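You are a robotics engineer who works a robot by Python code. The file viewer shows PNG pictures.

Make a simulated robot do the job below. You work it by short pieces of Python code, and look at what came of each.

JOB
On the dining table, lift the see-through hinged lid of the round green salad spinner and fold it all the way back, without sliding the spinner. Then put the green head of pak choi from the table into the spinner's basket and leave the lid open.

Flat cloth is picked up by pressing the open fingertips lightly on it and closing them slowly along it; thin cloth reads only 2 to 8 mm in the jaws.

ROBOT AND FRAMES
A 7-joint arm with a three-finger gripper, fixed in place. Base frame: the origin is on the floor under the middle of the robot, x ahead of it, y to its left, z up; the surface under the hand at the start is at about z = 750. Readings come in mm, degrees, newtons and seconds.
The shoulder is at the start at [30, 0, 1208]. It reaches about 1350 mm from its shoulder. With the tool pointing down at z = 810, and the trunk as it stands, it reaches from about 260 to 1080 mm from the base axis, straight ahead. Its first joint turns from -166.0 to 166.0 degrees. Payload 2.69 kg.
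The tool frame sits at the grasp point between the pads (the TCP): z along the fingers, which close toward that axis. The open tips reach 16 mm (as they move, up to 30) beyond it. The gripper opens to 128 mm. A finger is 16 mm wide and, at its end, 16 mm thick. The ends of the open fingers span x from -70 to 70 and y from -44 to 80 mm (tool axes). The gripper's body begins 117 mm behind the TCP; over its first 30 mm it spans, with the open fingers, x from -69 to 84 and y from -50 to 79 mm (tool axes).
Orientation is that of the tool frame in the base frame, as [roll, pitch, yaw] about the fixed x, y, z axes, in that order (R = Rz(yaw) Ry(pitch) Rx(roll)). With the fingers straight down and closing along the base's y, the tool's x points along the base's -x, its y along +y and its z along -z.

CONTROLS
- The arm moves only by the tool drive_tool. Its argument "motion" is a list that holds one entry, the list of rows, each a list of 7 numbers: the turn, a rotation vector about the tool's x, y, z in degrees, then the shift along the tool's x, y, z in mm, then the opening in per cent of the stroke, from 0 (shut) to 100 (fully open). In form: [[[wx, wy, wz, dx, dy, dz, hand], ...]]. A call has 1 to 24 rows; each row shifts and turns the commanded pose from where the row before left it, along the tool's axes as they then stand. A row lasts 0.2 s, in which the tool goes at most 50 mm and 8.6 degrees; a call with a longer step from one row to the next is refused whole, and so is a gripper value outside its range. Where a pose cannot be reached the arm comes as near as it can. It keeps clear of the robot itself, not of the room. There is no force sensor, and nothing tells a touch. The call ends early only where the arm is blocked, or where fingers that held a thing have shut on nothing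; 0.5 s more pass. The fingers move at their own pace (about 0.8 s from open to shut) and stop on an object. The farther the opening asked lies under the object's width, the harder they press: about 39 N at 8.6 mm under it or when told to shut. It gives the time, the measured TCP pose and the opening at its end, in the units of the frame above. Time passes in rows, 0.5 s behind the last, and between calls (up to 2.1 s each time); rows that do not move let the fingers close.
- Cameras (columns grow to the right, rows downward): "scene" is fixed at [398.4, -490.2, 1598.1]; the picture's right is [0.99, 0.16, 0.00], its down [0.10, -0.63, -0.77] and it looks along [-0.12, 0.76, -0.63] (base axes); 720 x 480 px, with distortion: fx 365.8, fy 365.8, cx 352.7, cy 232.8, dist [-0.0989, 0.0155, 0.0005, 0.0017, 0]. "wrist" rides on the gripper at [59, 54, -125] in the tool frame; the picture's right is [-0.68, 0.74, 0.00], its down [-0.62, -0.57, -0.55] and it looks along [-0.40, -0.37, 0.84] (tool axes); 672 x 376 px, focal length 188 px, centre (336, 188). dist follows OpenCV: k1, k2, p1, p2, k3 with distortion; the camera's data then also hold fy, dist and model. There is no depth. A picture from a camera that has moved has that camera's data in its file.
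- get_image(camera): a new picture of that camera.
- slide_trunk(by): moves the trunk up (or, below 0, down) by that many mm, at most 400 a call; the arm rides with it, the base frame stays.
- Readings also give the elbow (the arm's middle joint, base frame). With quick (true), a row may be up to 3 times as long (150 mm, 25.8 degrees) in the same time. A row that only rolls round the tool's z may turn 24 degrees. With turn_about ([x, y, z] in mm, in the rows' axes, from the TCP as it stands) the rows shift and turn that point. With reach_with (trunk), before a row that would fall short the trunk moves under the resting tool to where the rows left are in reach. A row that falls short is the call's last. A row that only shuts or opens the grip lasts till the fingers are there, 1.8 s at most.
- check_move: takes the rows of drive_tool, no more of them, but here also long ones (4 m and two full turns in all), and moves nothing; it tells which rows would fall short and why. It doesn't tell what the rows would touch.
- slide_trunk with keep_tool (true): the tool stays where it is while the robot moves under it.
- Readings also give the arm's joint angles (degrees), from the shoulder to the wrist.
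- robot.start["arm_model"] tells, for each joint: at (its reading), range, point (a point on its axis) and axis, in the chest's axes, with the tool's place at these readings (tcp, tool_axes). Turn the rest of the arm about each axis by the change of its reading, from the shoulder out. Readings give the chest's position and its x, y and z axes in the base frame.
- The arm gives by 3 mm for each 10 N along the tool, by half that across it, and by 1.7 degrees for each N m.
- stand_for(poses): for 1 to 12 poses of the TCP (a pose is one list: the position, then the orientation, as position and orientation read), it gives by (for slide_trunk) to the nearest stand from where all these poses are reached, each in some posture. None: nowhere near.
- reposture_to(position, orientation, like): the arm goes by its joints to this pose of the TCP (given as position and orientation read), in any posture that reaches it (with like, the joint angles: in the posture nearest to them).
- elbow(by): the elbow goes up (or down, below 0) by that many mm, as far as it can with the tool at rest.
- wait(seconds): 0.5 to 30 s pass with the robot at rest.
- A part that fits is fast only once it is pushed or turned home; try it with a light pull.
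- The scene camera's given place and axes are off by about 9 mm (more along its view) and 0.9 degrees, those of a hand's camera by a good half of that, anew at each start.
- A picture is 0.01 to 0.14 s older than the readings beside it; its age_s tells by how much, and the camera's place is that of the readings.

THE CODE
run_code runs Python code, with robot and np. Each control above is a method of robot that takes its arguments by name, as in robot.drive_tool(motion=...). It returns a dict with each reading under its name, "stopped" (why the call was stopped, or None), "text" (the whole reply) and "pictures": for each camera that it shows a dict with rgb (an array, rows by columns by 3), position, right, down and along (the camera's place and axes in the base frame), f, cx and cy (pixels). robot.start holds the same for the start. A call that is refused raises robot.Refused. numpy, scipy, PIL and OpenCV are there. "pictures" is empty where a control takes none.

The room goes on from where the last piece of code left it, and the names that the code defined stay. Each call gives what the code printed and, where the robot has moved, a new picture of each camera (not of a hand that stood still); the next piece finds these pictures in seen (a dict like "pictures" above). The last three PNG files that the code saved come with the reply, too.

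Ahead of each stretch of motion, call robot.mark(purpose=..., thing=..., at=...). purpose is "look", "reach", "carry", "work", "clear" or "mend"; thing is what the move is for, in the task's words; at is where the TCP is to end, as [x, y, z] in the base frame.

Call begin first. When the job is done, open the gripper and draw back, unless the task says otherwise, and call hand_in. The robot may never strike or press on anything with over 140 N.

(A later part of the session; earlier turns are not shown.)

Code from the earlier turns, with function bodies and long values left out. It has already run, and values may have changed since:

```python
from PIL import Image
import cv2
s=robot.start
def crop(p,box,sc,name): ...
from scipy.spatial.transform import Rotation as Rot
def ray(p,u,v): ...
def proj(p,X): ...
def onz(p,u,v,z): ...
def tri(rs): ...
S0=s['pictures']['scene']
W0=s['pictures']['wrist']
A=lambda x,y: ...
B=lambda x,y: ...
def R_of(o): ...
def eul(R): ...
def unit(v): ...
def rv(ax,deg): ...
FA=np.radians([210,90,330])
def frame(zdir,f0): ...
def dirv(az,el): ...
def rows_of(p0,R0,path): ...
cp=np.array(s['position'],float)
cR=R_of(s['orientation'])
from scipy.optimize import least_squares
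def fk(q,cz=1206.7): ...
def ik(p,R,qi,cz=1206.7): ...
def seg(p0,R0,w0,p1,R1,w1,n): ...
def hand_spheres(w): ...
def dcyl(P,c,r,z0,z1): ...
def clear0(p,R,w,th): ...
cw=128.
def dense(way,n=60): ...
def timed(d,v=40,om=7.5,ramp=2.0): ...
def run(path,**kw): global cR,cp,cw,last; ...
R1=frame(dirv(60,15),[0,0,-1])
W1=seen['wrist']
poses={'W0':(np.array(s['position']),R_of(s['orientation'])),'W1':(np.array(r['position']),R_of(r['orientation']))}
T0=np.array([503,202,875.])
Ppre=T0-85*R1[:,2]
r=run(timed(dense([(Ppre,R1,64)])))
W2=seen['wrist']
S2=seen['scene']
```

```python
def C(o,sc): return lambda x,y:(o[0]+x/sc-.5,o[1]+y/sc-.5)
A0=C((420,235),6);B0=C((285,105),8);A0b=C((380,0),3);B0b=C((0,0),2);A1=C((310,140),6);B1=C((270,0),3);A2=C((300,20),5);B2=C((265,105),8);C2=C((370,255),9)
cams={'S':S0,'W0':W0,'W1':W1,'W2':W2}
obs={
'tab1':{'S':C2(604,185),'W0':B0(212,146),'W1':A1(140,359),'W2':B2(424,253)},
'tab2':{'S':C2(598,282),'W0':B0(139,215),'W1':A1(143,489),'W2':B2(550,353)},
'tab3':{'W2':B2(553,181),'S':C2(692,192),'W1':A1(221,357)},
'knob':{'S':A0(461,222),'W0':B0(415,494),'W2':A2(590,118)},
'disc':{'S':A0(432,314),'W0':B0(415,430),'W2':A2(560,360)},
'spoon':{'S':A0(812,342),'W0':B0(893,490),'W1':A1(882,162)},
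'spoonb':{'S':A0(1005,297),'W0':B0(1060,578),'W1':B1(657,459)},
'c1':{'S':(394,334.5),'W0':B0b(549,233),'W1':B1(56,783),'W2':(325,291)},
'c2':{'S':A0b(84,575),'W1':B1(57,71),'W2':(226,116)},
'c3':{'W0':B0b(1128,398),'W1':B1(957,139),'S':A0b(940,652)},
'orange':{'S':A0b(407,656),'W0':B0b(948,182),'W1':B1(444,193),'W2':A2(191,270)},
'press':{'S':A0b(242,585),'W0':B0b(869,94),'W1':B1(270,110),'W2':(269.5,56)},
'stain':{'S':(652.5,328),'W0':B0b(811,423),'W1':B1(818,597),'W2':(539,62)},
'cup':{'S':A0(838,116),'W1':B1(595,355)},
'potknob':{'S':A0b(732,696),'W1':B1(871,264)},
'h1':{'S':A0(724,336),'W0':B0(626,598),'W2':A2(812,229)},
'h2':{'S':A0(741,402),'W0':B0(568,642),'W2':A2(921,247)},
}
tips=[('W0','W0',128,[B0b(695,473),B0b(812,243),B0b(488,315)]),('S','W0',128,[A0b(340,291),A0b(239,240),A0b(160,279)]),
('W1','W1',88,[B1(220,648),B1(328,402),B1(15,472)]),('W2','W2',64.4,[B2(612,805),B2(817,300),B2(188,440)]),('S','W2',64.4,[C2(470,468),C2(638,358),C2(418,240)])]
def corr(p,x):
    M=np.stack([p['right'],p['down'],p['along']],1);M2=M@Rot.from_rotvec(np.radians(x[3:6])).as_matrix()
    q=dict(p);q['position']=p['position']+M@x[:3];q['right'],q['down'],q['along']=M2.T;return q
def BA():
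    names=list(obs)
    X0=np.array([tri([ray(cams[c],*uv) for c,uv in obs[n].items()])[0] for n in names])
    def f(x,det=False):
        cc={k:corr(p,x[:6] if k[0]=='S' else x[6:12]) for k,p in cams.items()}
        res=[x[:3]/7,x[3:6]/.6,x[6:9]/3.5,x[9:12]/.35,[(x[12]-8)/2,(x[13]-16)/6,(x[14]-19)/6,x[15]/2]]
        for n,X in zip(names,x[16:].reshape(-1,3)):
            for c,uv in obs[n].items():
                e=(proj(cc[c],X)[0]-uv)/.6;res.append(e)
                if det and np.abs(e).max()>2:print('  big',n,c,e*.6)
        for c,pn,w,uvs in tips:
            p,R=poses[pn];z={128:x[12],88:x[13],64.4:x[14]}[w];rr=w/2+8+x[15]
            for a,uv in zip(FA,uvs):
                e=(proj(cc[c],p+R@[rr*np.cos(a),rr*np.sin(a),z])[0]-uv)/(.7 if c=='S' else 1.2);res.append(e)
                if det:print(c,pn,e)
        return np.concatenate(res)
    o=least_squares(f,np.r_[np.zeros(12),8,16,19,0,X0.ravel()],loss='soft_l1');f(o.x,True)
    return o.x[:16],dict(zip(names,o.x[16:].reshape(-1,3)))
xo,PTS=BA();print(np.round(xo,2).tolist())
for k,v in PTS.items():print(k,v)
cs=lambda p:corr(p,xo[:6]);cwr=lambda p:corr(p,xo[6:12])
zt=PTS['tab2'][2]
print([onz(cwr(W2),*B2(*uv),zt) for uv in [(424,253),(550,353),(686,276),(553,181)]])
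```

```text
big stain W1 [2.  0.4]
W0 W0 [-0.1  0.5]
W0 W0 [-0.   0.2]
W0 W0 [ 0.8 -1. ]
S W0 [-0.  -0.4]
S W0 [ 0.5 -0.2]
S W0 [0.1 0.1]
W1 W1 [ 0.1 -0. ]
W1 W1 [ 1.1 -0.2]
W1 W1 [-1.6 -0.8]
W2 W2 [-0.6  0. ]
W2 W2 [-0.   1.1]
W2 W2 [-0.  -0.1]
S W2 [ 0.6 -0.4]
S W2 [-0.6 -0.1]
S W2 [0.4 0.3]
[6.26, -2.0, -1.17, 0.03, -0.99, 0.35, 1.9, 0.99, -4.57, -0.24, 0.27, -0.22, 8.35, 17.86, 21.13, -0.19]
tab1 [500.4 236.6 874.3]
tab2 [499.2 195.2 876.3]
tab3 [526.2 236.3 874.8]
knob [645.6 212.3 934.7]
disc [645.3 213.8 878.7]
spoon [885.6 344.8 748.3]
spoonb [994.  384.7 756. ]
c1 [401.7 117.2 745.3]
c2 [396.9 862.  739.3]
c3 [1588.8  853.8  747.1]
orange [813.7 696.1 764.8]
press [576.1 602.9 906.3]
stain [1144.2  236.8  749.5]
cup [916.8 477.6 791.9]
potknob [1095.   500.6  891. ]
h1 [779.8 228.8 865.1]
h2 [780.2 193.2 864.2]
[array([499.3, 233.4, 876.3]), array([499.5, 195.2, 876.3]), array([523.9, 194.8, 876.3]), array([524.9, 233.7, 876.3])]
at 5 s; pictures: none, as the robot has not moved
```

```python
def tipl(i,w): 
    rr=w/2+8; return np.array([rr*np.cos(FA[i]),rr*np.sin(FA[i]),np.interp(w,[0,34,64,88,128],[20,22,21,17.9,8.3])])
wg=34
Tg=np.array([511,221,851.])-R1@tipl(0,wg)
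print(Tg,[Tg+R1@tipl(i,wg) for i in range(3)])
robot.mark(purpose='reach',thing='tab of the salad spinner lid',at=Tg.tolist())
r=run(timed(dense([(Tg,R1,wg)]),v=22))
W3=r['pictures']['wrist'] if r['pictures'] else robot.get_image(camera='wrist')['pictures']['wrist']
S3=robot.get_image(camera='scene')['pictures']['scene']
crop(W3,(280,100,410,230),8,'b.png');crop(S3,(390,240,490,340),9,'c.png')
```

```text
[503.6 208.2 880.8] [array([511., 221., 851.]), array([534.6, 218.6, 887.2]), array([497.1, 240.2, 887.2])]
time_s: 7.1
position: [503.1, 205.9, 880.2]
orientation: [117.4, -56.6, 126.6]
width: 33.4
joint angles: [4.7, 17.5, 64.6, 105.5, 116.9, 78.7, -37.3]
elbow: [391.8, -29.4, 1463.4]
joints allow a turn about the tool's z of: [220.0, -140.0]
trunk travel left (down, up): [-155.0, 195.0]
chest position: [-0.4, 0.2, 1206.9]
chest axes: [[1.0, 0.0, 0.0001], [0.0, 1.0, 0.0002], [-0.0001, -0.0002, 1.0]]
rows 7 cmd [503.6 208.2 880.8] [118.2 -56.8 125.9] err [-0.5 -2.3 -0.6] [-0.2  0.3 -0.3]
at 7 s; pictures: scene, wrist, b.png, c.png
```

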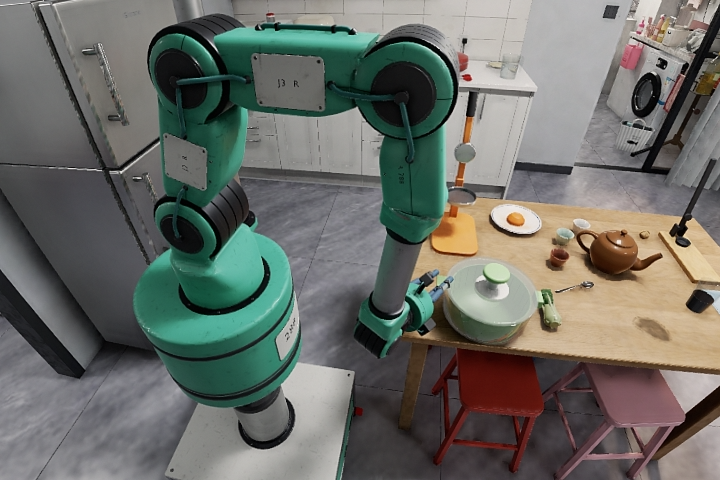

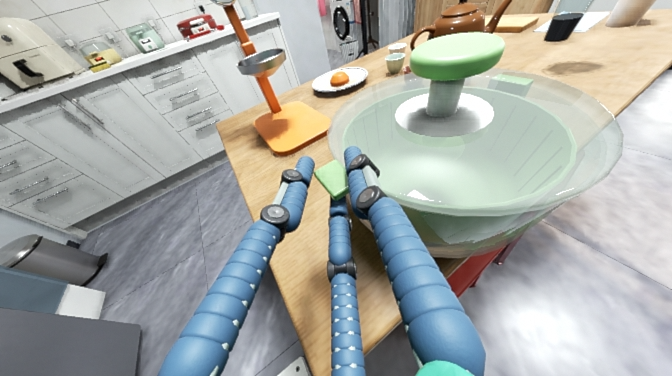

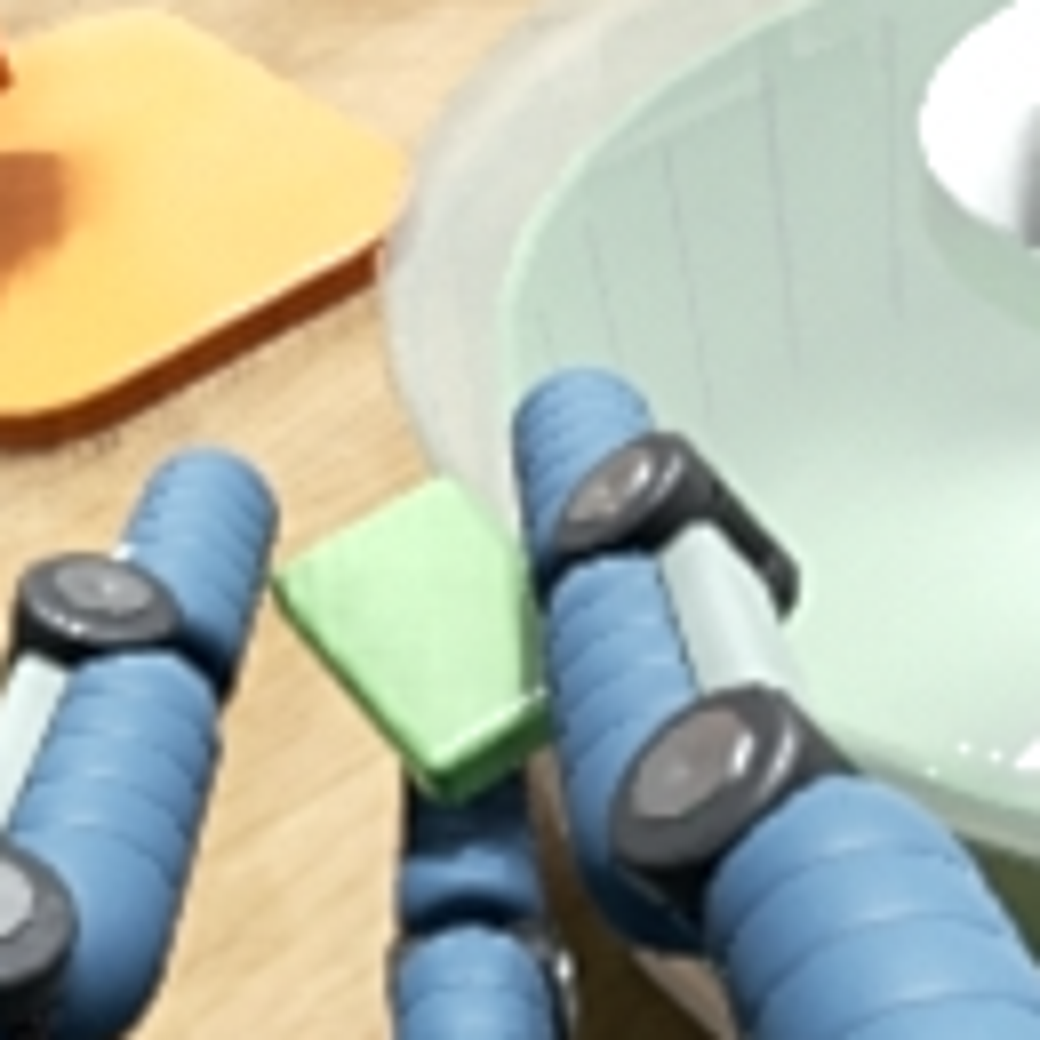

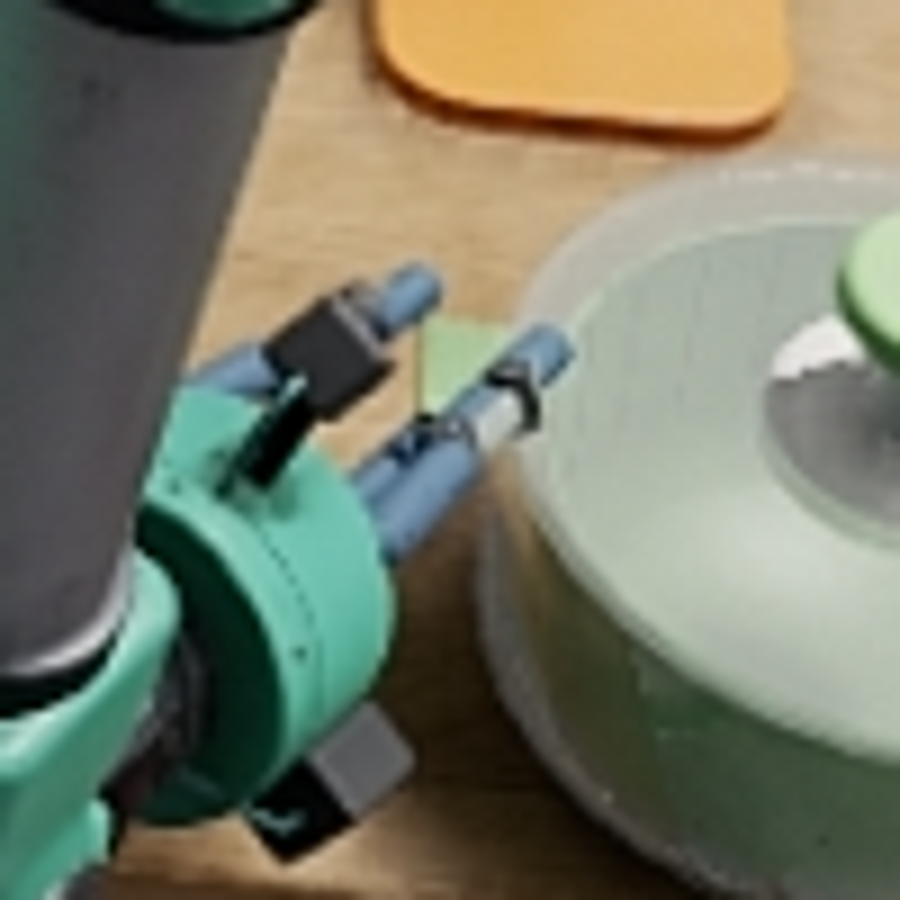

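```python
g=robot.get_image(camera='wrist');W3=g['pictures']['wrist'];print(g['text'])
B3=C((280,100),8)
print(proj(cwr(W3),[PTS['tab1'],PTS['tab2'],PTS['tab3'],PTS['h1'],PTS['h2']]),B3(270,574),B3(429,767),B3(446,475))
def shift(a,b,box):
    x0,y0,x1,y1=box
    ga=cv2.cvtColor(a['rgb'],cv2.COLOR_RGB2GRAY).astype(np.float32);gb=cv2.cvtColor(b['rgb'],cv2.COLOR_RGB2GRAY).astype(np.float32)
    Wm=np.array([[1,0,x0],[0,1,y0]],np.float32)
    cc,Wm=cv2.findTransformECC(ga[y0:y1,x0:x1].copy(),gb,Wm,cv2.MOTION_TRANSLATION,(3,100,1e-5),None,1)
    return round(cc,3),np.round(Wm[:,2]-[x0,y0],2).tolist()
print(shift(S0,S3,(470,258,515,302)),shift(S0,S3,(455,310,530,348)))
im=cv2.resize(W3['rgb'][10:270,300:640],None,fx=4,fy=4,interpolation=cv2.INTER_CUBIC)
an=np.radians(np.arange(0,360,6))
for rr,z,col in[(120,875,(255,0,0)),(120,865,(0,0,255)),(106,856,(0,120,0)),(31,934,(255,0,255))]:
    for u,v in proj(cwr(W3),np.stack([645+rr*np.cos(an),213+rr*np.sin(an),0*an+z],1)):
        cv2.circle(im,(int((u+.5-300)*4),int((v+.5-10)*4)),2,col,-1)
Image.fromarray(im).save('a.png')
crop(W3,(470,55,560,115),12,'b.png')
```

```text
taken
[[314.2 173.6]
 [336.6 199.3]
 [337.  159.9]
 [501.6  73.3]
 [534.6  79. ]] (313.25, 171.25) (333.125, 195.375) (335.25, 158.875)
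(0.993, [0.09, -0.25]) (0.997, [0.09, -0.16])
at 7 s; pictures: a.png, b.png
```

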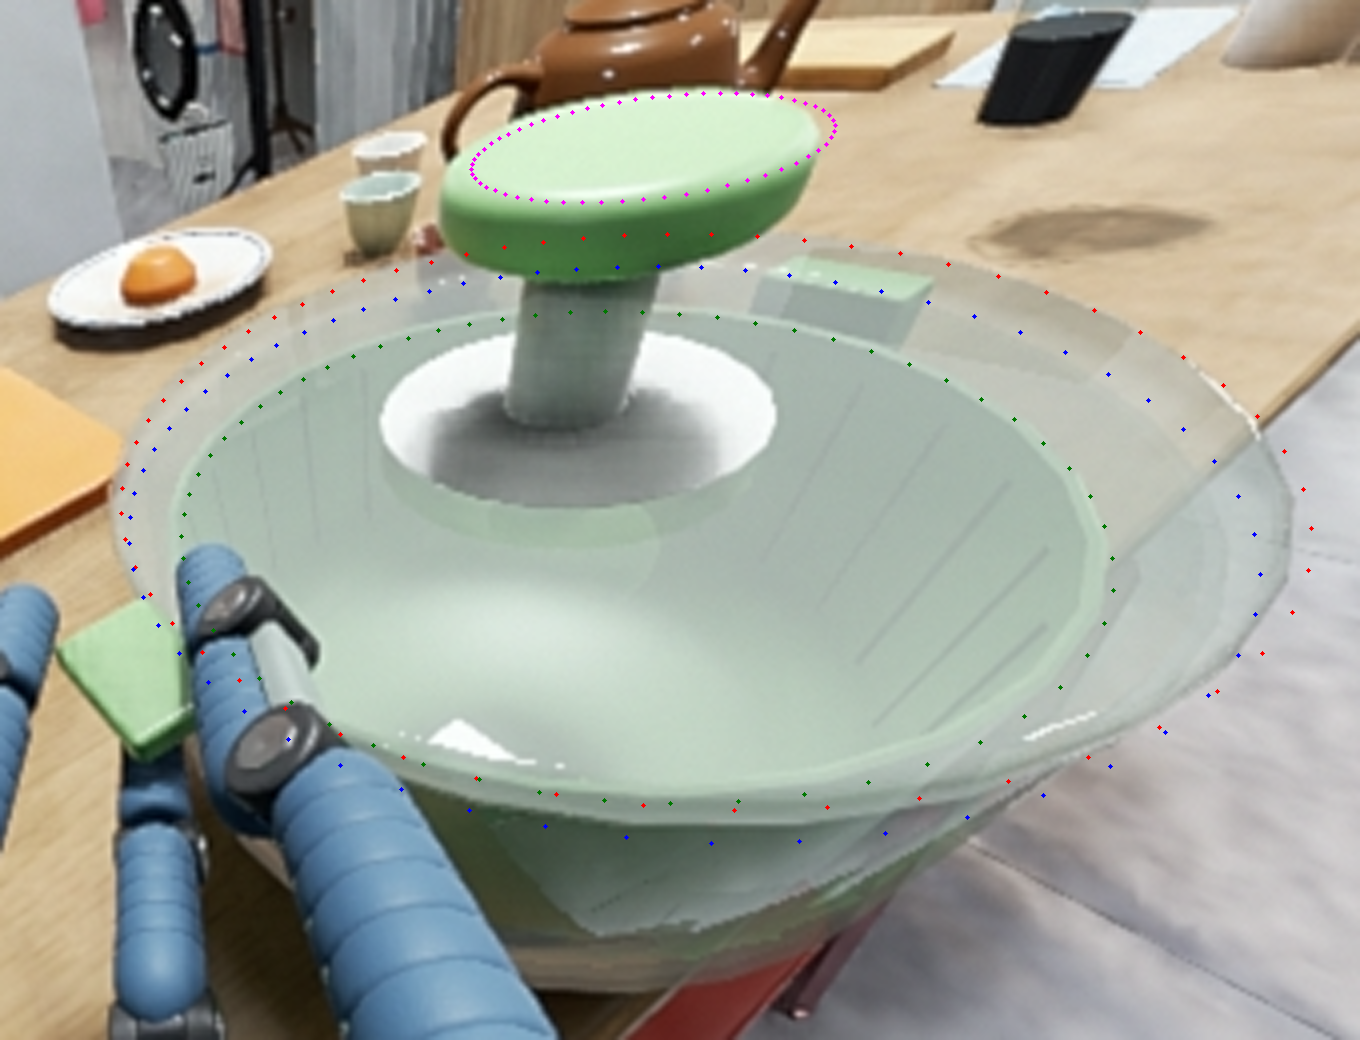

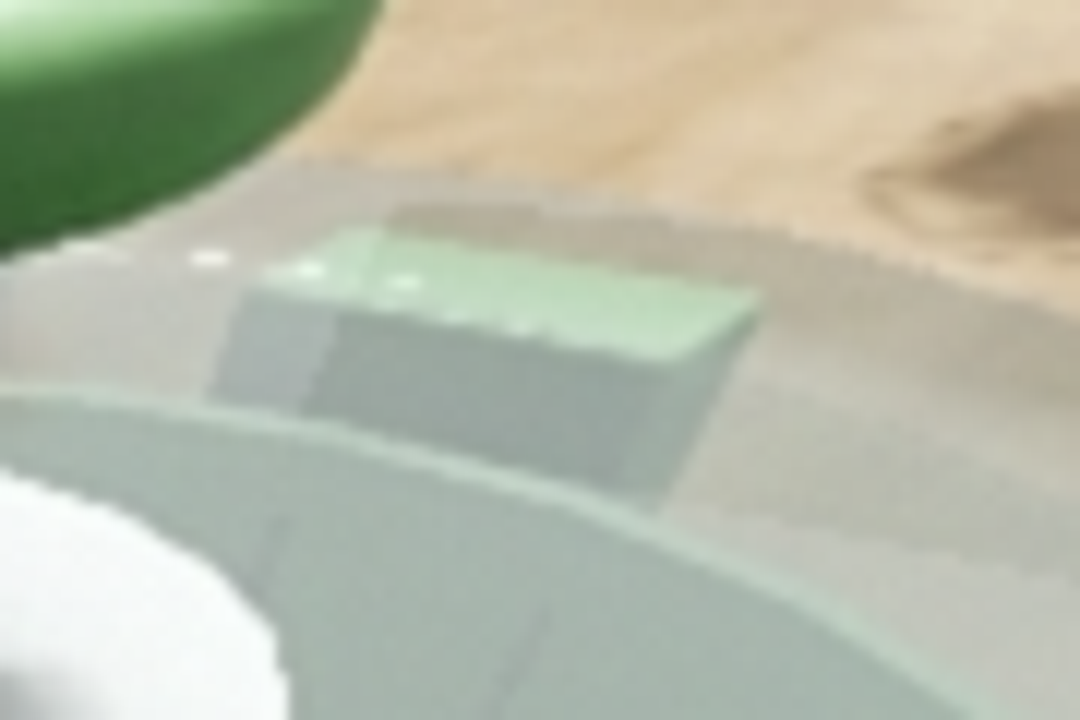

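```python
poses['W3']=(np.array(r['position']),R_of(r['orientation']))
H=np.array([771,215,868.])
def arc(th,off=(0,0,0),w=34):
    Q=rv([0,1,0],th);return (H+Q@(Tg+np.array(off,float)-H),Q@R1,w)
d=[arc(t,(min(t,20)/20*1.0,min(t,20)/20*1.5,0)) for t in np.linspace(0,72,100)]
pth=timed(d,om=5,ramp=3)
print(robot.check_move(motion=[rows_of(cp,cR,pth+[arc(t) for t in (90,110,130,145)])])['text'])
robot.mark(purpose='work',thing='hinged lid of the salad spinner',at=arc(105)[0].tolist())
r=run(pth)
def snap():
    return robot.get_image(camera='scene')['pictures']['scene'],robot.get_image(camera='wrist')['pictures']['wrist']
S4,W4=snap();crop(W4,(280,100,410,230),8,'b.png')
```

```text
would fall short: row 21, 22 (row 21: joint 6 at its end (1 is at the shoulder); short by 13.0 mm and 3.0 degrees; no clear posture reaches the last pose from here; with reach_with the robot looks for a place from which the rows are in reach)
time_s: 11.0
position: [700.0, 209.4, 1124.6]
orientation: [-130.7, -34.3, 32.5]
width: 33.4
joint angles: [2.1, 25.0, 16.4, 97.8, 61.7, 71.1, 91.1]
elbow: [362.2, -13.8, 1633.5]
joints allow a turn about the tool's z of: [80.0, -270.0]
trunk travel left (down, up): [-155.0, 195.0]
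chest position: [-0.2, 0.4, 1206.8]
chest axes: [[1.0, 0.0, -0.0001], [0.0, 1.0, 0.0001], [0.0001, -0.0001, 1.0]]
rows 18 cmd [ 700.9  209.7 1125.3] [-130.8  -34.3   32.5] err [-0.9 -0.3 -0.7] [0. 0. 0.]
at 11 s; pictures: scene, wrist, b.png
```

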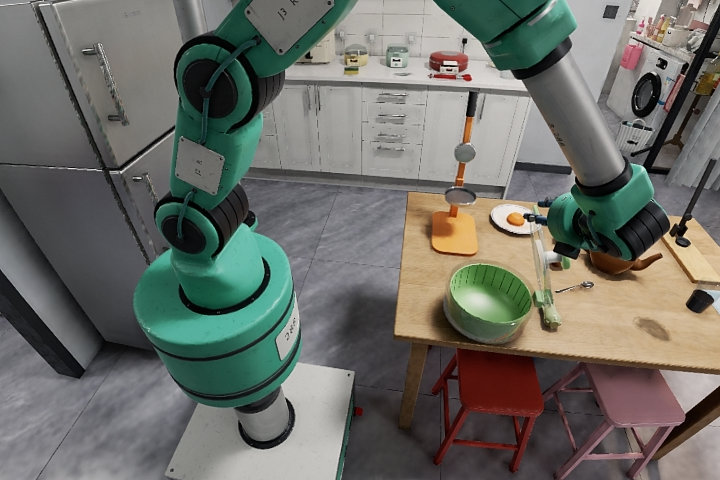

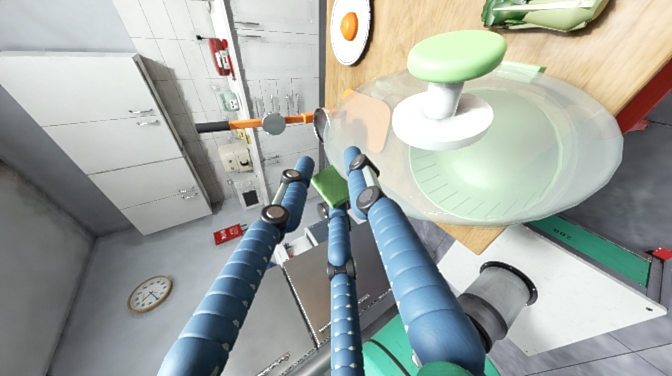

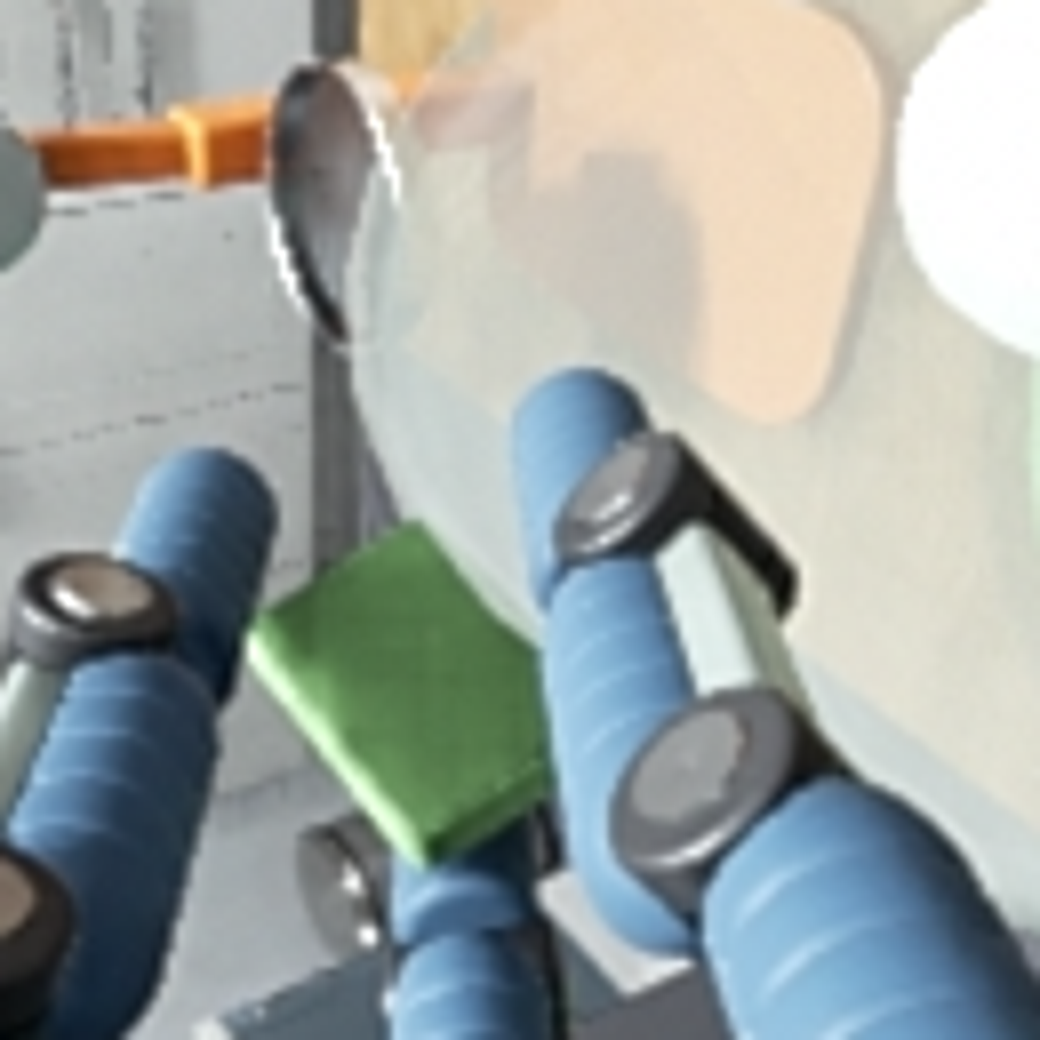

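```python
poses['W4']=(np.array(r['position']),R_of(r['orientation']))
def arc_u(th,w,tip=(511,222,851.),i=0):
    Q=rv([0,1,0],th);return (H+Q@(np.array(tip)-R1@tipl(i,w)-H),Q@R1,w)
d=[(cp,cR,cw)]+[arc_u(t,np.interp(t,[72,86,96],[34,34,70])) for t in np.linspace(73,96,60)]
r=run(timed(d,om=3.5,ramp=2))
S5,W5=snap();poses['W5']=(np.array(r['position']),R_of(r['orientation']))
print(shift(S4,S5,(445,262,525,345)))
crop(W5,(270,0,672,260),3,'b.png');crop(S5,(430,180,630,360),5,'c.png')
```

```text
time_s: 13.3
position: [829.2, 214.4, 1128.6]
orientation: [-117.9, -13.2, 27.0]
width: 69.9
joint angles: [1.3, 46.3, 7.9, 72.3, 56.0, 89.5, 123.7]
elbow: [480.5, -9.1, 1519.7]
joints allow a turn about the tool's z of: [40.0, -300.0]
trunk travel left (down, up): [-155.0, 195.0]
chest position: [-0.3, 0.4, 1206.8]
chest axes: [[1.0, 0.0, 0.0], [0.0, 1.0, 0.0], [0.0, 0.0, 1.0]]
rows 9 cmd [ 828.2  214.7 1127.6] [-117.8  -13.4   27.2] err [ 1.  -0.3  1. ] [-0.2  0.   0.3]
(0.944, [0.86, 1.06])
at 13 s; pictures: scene, wrist, b.png, c.png
```

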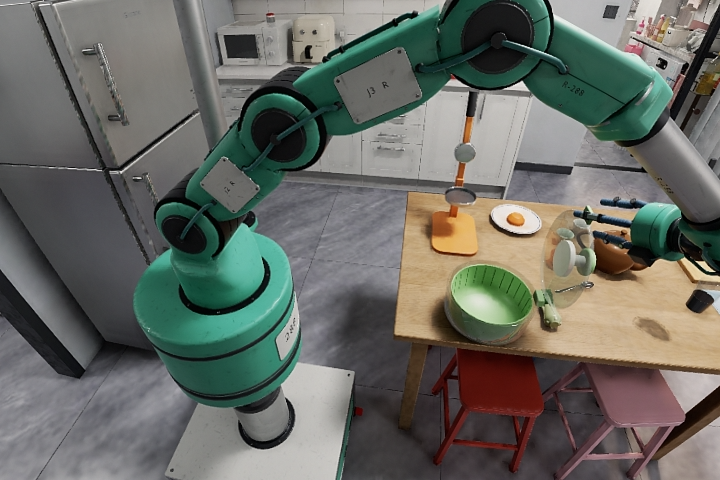

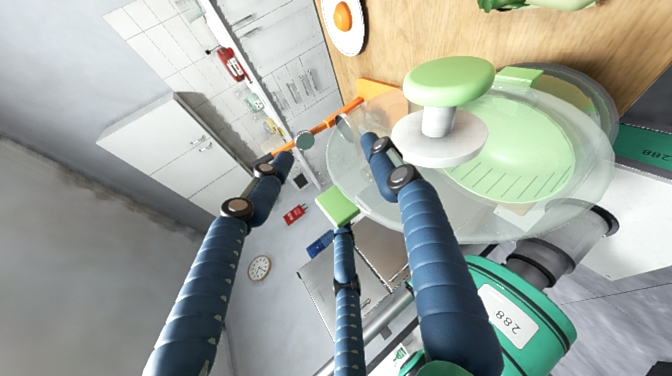

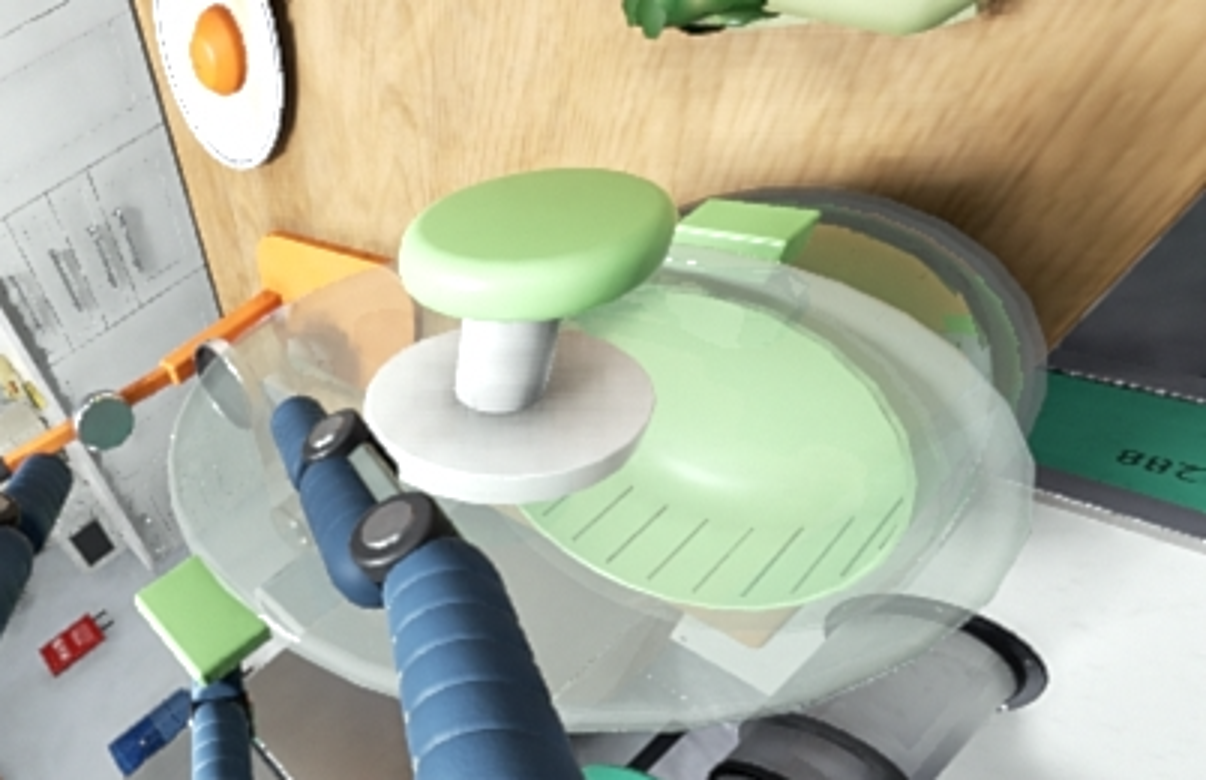

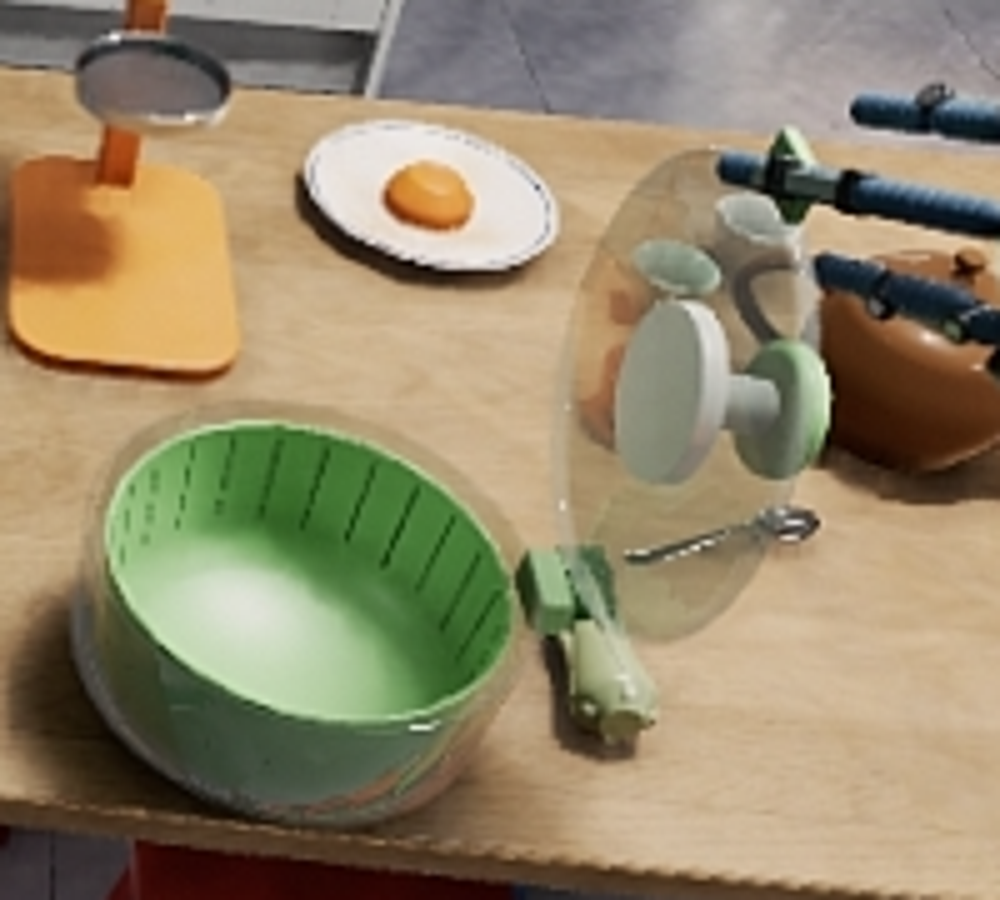

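```python
def side(ps,box,sc,name):
    ims=[np.array(Image.fromarray(p['rgb']).crop(box).resize(((box[2]-box[0])*sc,(box[3]-box[1])*sc),Image.BICUBIC)) for p in ps]
    Image.fromarray(np.hstack(ims)).save(name)
side([S4,S5],(435,250,565,355),6,'a.png')
for b in [(460,258,510,272),(442,272,458,305),(470,328,520,350),(515,272,534,295),(475,316,520,330),(430,235,480,258)]:
    print(b,shift(S4,S5,b))
print(shift(S0,S5,(470,333,520,350)))
Image.fromarray(cv2.resize(np.clip(128+2*(S5['rgb'].astype(int)-S4['rgb'])[250:355,435:565],0,255).astype(np.uint8),None,fx=7,fy=7)).save('c.png')
crop(W5,(290,150,390,250),9,'b.png')
```

```text
(460, 258, 510, 272) (0.944, [1.03, 0.65])
(442, 272, 458, 305) (0.962, [0.71, 1.25])
(470, 328, 520, 350) (0.832, [2.46, 0.61])
(515, 272, 534, 295) (0.981, [0.12, -0.48])
(475, 316, 520, 330) (0.866, [0.65, 1.72])
(430, 235, 480, 258) (0.999, [0.02, -0.02])
(0.748, [7.82, 0.95])
at 13 s; pictures: a.png, c.png, b.png
```

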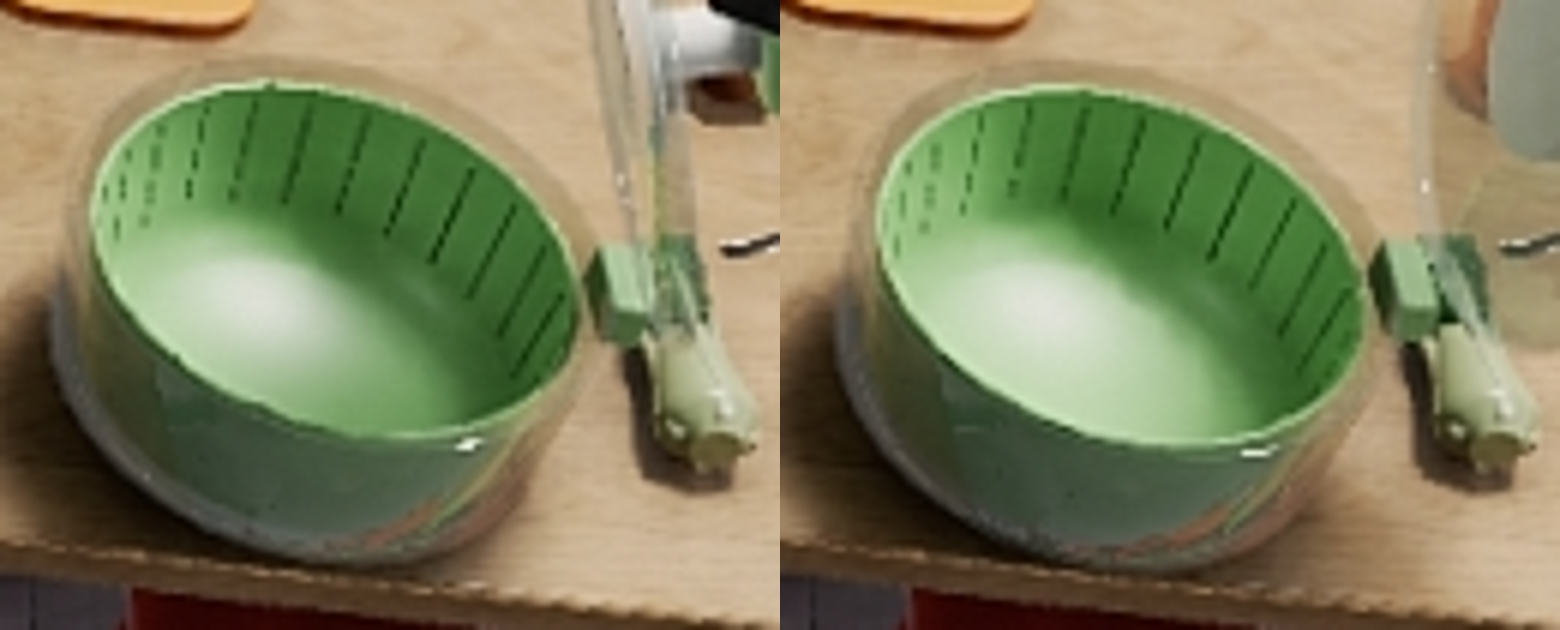

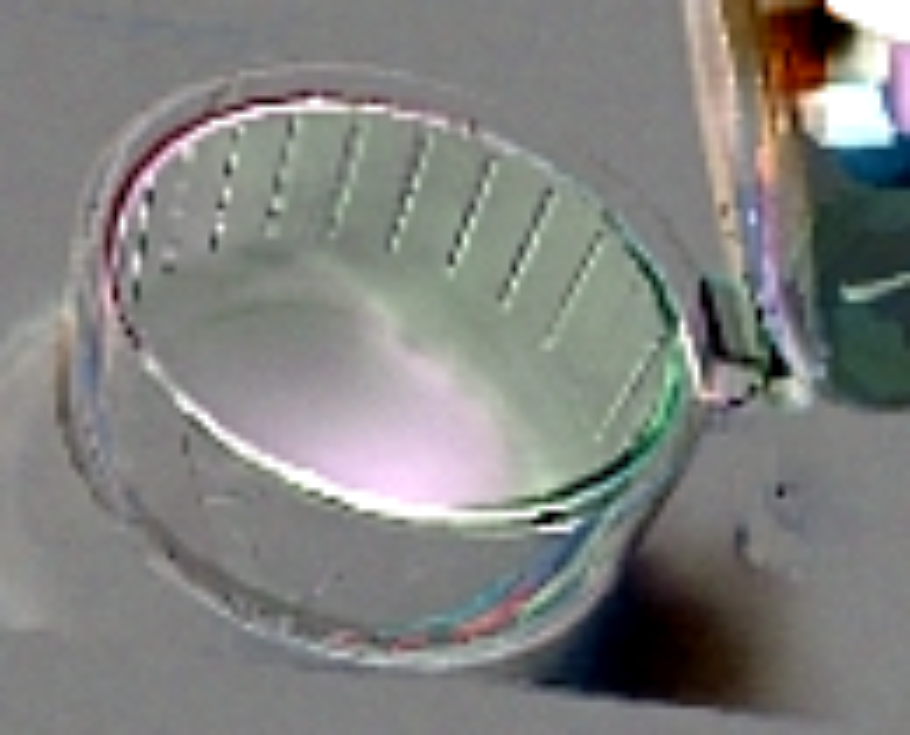

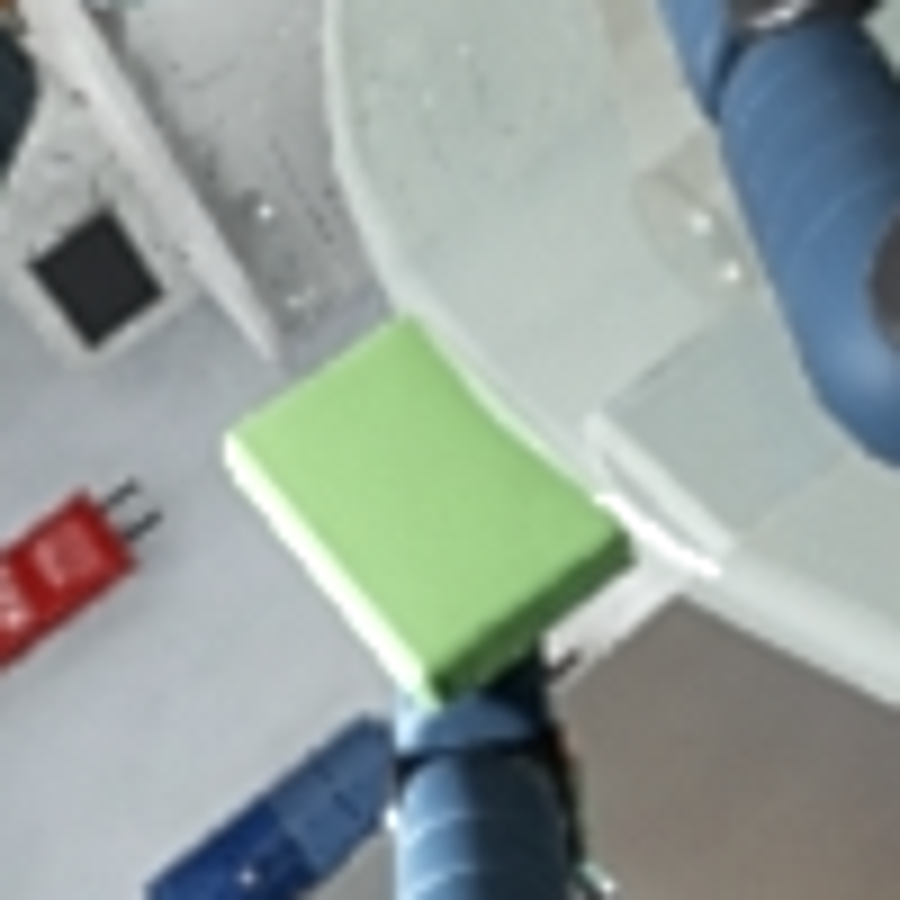

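```python
def dif(a,b,box=(435,250,565,355),sc=6):
    x0,y0,x1,y1=box
    return cv2.resize(np.clip(128+2*(b['rgb'].astype(int)-a['rgb'])[y0:y1,x0:x1],0,255).astype(np.uint8),None,fx=sc,fy=sc,interpolation=cv2.INTER_CUBIC)
Image.fromarray(np.hstack([dif(S0,S4),dif(S0,S5)])).save('c.png')
def over(p,box,sc,sets):
    x0,y0,x1,y1=box
    im=cv2.resize(p['rgb'][y0:y1,x0:x1],None,fx=sc,fy=sc,interpolation=cv2.INTER_CUBIC)
    for P,col in sets:
        for u,v in proj(p,P): cv2.circle(im,(int((u+.5-x0)*sc),int((v+.5-y0)*sc)),2,col,-1)
    return im
def circ(c,rr,z): return np.stack([c[0]+rr*np.cos(an),c[1]+rr*np.sin(an),0*an+z],1)
c0=(644,215)
sets=[(circ(c0,106,856),(255,0,0)),(circ(c0,120,752),(0,0,255)),(np.array([[779,195,866],[779,235,866],[763,195,866],[763,235,866]]),(255,0,255))]
Image.fromarray(np.hstack([over(cs(p),(435,250,555,355),5,sets) for p in (S0,S4,S5)])).save('a.png')
Image.fromarray(np.hstack([over(cwr(p),(380,20,640,250),3,sets) for p in (W4,W5)])).save('b.png')
```

```text
at 13 s; pictures: c.png, a.png, b.png
```

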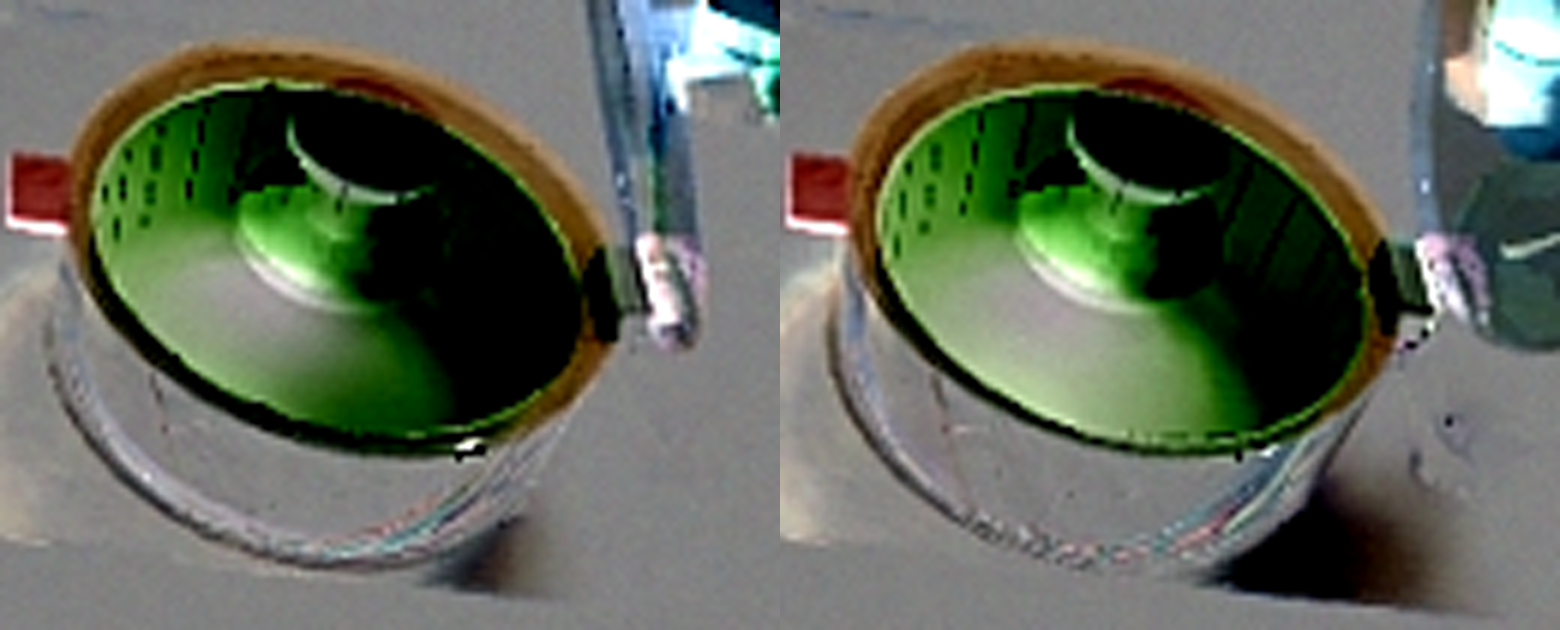

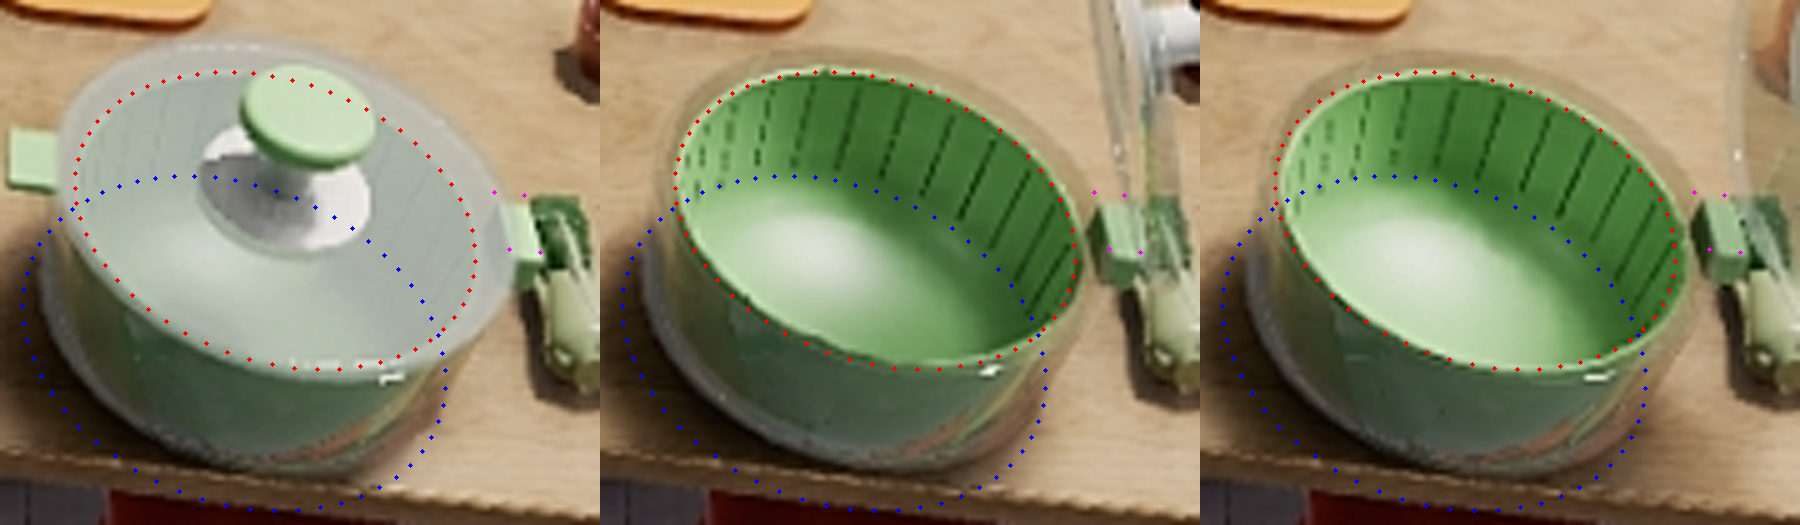

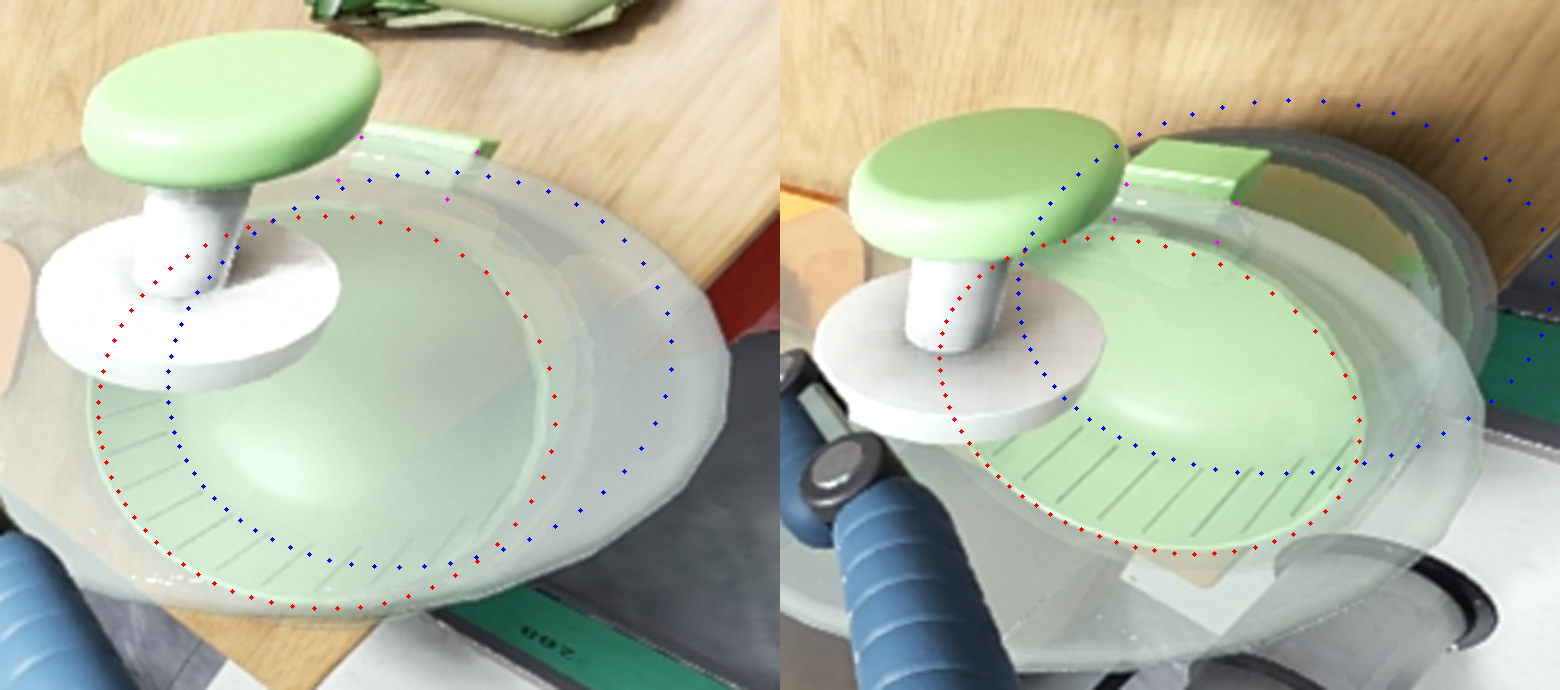

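```python
from scipy.ndimage import map_coordinates,gaussian_filter
def rimpts(x,a,rr):
    Q=Rot.from_rotvec(np.radians([x[3],x[4],0])).as_matrix()
    return np.stack([rr*np.cos(a),rr*np.sin(a),0*a],1)@Q.T+x[:3]
def ridge(p,x,rr,span=3.0):
    im=p['rgb'].astype(float);G=gaussian_filter(im[...,1]*1.6-.3*im[...,0]-.3*im[...,2],.6)
    a=np.radians(np.arange(0,360,2.));uv=proj(p,rimpts(x,a,rr));t=proj(p,rimpts(x,a+.01,rr))-uv
    n=np.stack([t[:,1],-t[:,0]],1);n/=np.linalg.norm(n,axis=1)[:,None];ss=np.arange(-span,span+.01,.1);out=[]
    for ai,u,ni in zip(a,uv,n):
        f=lambda o:map_coordinates(G,[u[1]+(ss+o)*ni[1],u[0]+(ss+o)*ni[0]],order=3,prefilter=False,mode='nearest')
        c,l,m=f(0),f(-1.6),f(1.6);sc=np.minimum(c-l,c-m);k=np.argmax(2*c-l-m+sc)
        if sc[k]>1.0 and 0<k<len(ss)-1: out.append((ai,*(u+ss[k]*ni),*ni))
    return np.array(out)
def fitrim(ps,x0,rr=105.,free=(0,1,2,3,4),fr=False):
    x=np.array(list(x0)+[rr],float);idx=list(free)+([5] if fr else [])
    for it in range(3):
        E=[ridge(p,x,x[5],3.5-it*.7) for p in ps]
        def f(v):
            y=x.copy();y[idx]=v
            return np.concatenate([((proj(p,rimpts(y,e[:,0],y[5]))-e[:,1:3])*e[:,3:5]).sum(1) for p,e in zip(ps,E)])
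        o=least_squares(f,x[idx],loss='cauchy',f_scale=.4);x[idx]=o.x
    return x,[len(e) for e in E],round(float(np.median(np.abs(o.fun))),2)
x0=[645,215,856,0,0]
xr=fitrim([cs(S0),cwr(W0),cwr(W2)],x0,free=(0,1,2),fr=True);print('0',xr);rr0=xr[0][5];x0=xr[0][:5]
for n,ps in [('0',[cs(S0),cwr(W2)]),('3',[cs(S3),cwr(W3)]),('4',[cs(S4),cwr(W4)]),('5',[cs(S5),cwr(W5)])]:
    print(n,'both',fitrim(ps,x0,rr0))
    for p in ps: print('    xy',fitrim([p],x0,rr0,free=(0,1)))
side([S0,S4,S5],(525,280,560,315),14,'a.png')
```

```text
0 (array([645.7, 214.6, 858. ,   0. ,   0. , 106.2]), [111, 115, 127], 0.21)
0 both (array([645.7, 214.5, 858.3,  -0. ,   0.4, 106.2]), [111, 126], 0.2)
    xy (array([645.8, 213.6, 858. ,   0. ,   0. , 106.2]), [112], 0.19)
    xy (array([645.5, 214.7, 858. ,   0. ,   0. , 106.2]), [127], 0.2)
3 both (array([647. , 216.6, 857.6,  -0. ,   0.8, 106.2]), [105, 130], 0.29)
    xy (array([646.2, 214.4, 858. ,   0. ,   0. , 106.2]), [105], 0.2)
    xy (array([644.4, 216.9, 858. ,   0. ,   0. , 106.2]), [129], 0.4)
4 both (array([647.8, 221.3, 857.3,  -0. ,   1.9, 106.2]), [120, 127], 0.39)
    xy (array([647.4, 216.4, 858. ,   0. ,   0. , 106.2]), [122], 0.15)
    xy (array([647.7, 220.9, 858. ,   0. ,   0. , 106.2]), [126], 0.6)
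5 both (array([652.7, 218. , 855.9,  -0.9,   1.9, 106.2]), [129, 56], 0.19)
    xy (array([649.9, 213.5, 858. ,   0. ,   0. , 106.2]), [126], 0.11)
    xy (array([650.8, 218.1, 858. ,   0. ,   0. , 106.2]), [56], 0.15)
at 13 s; pictures: a.png
```

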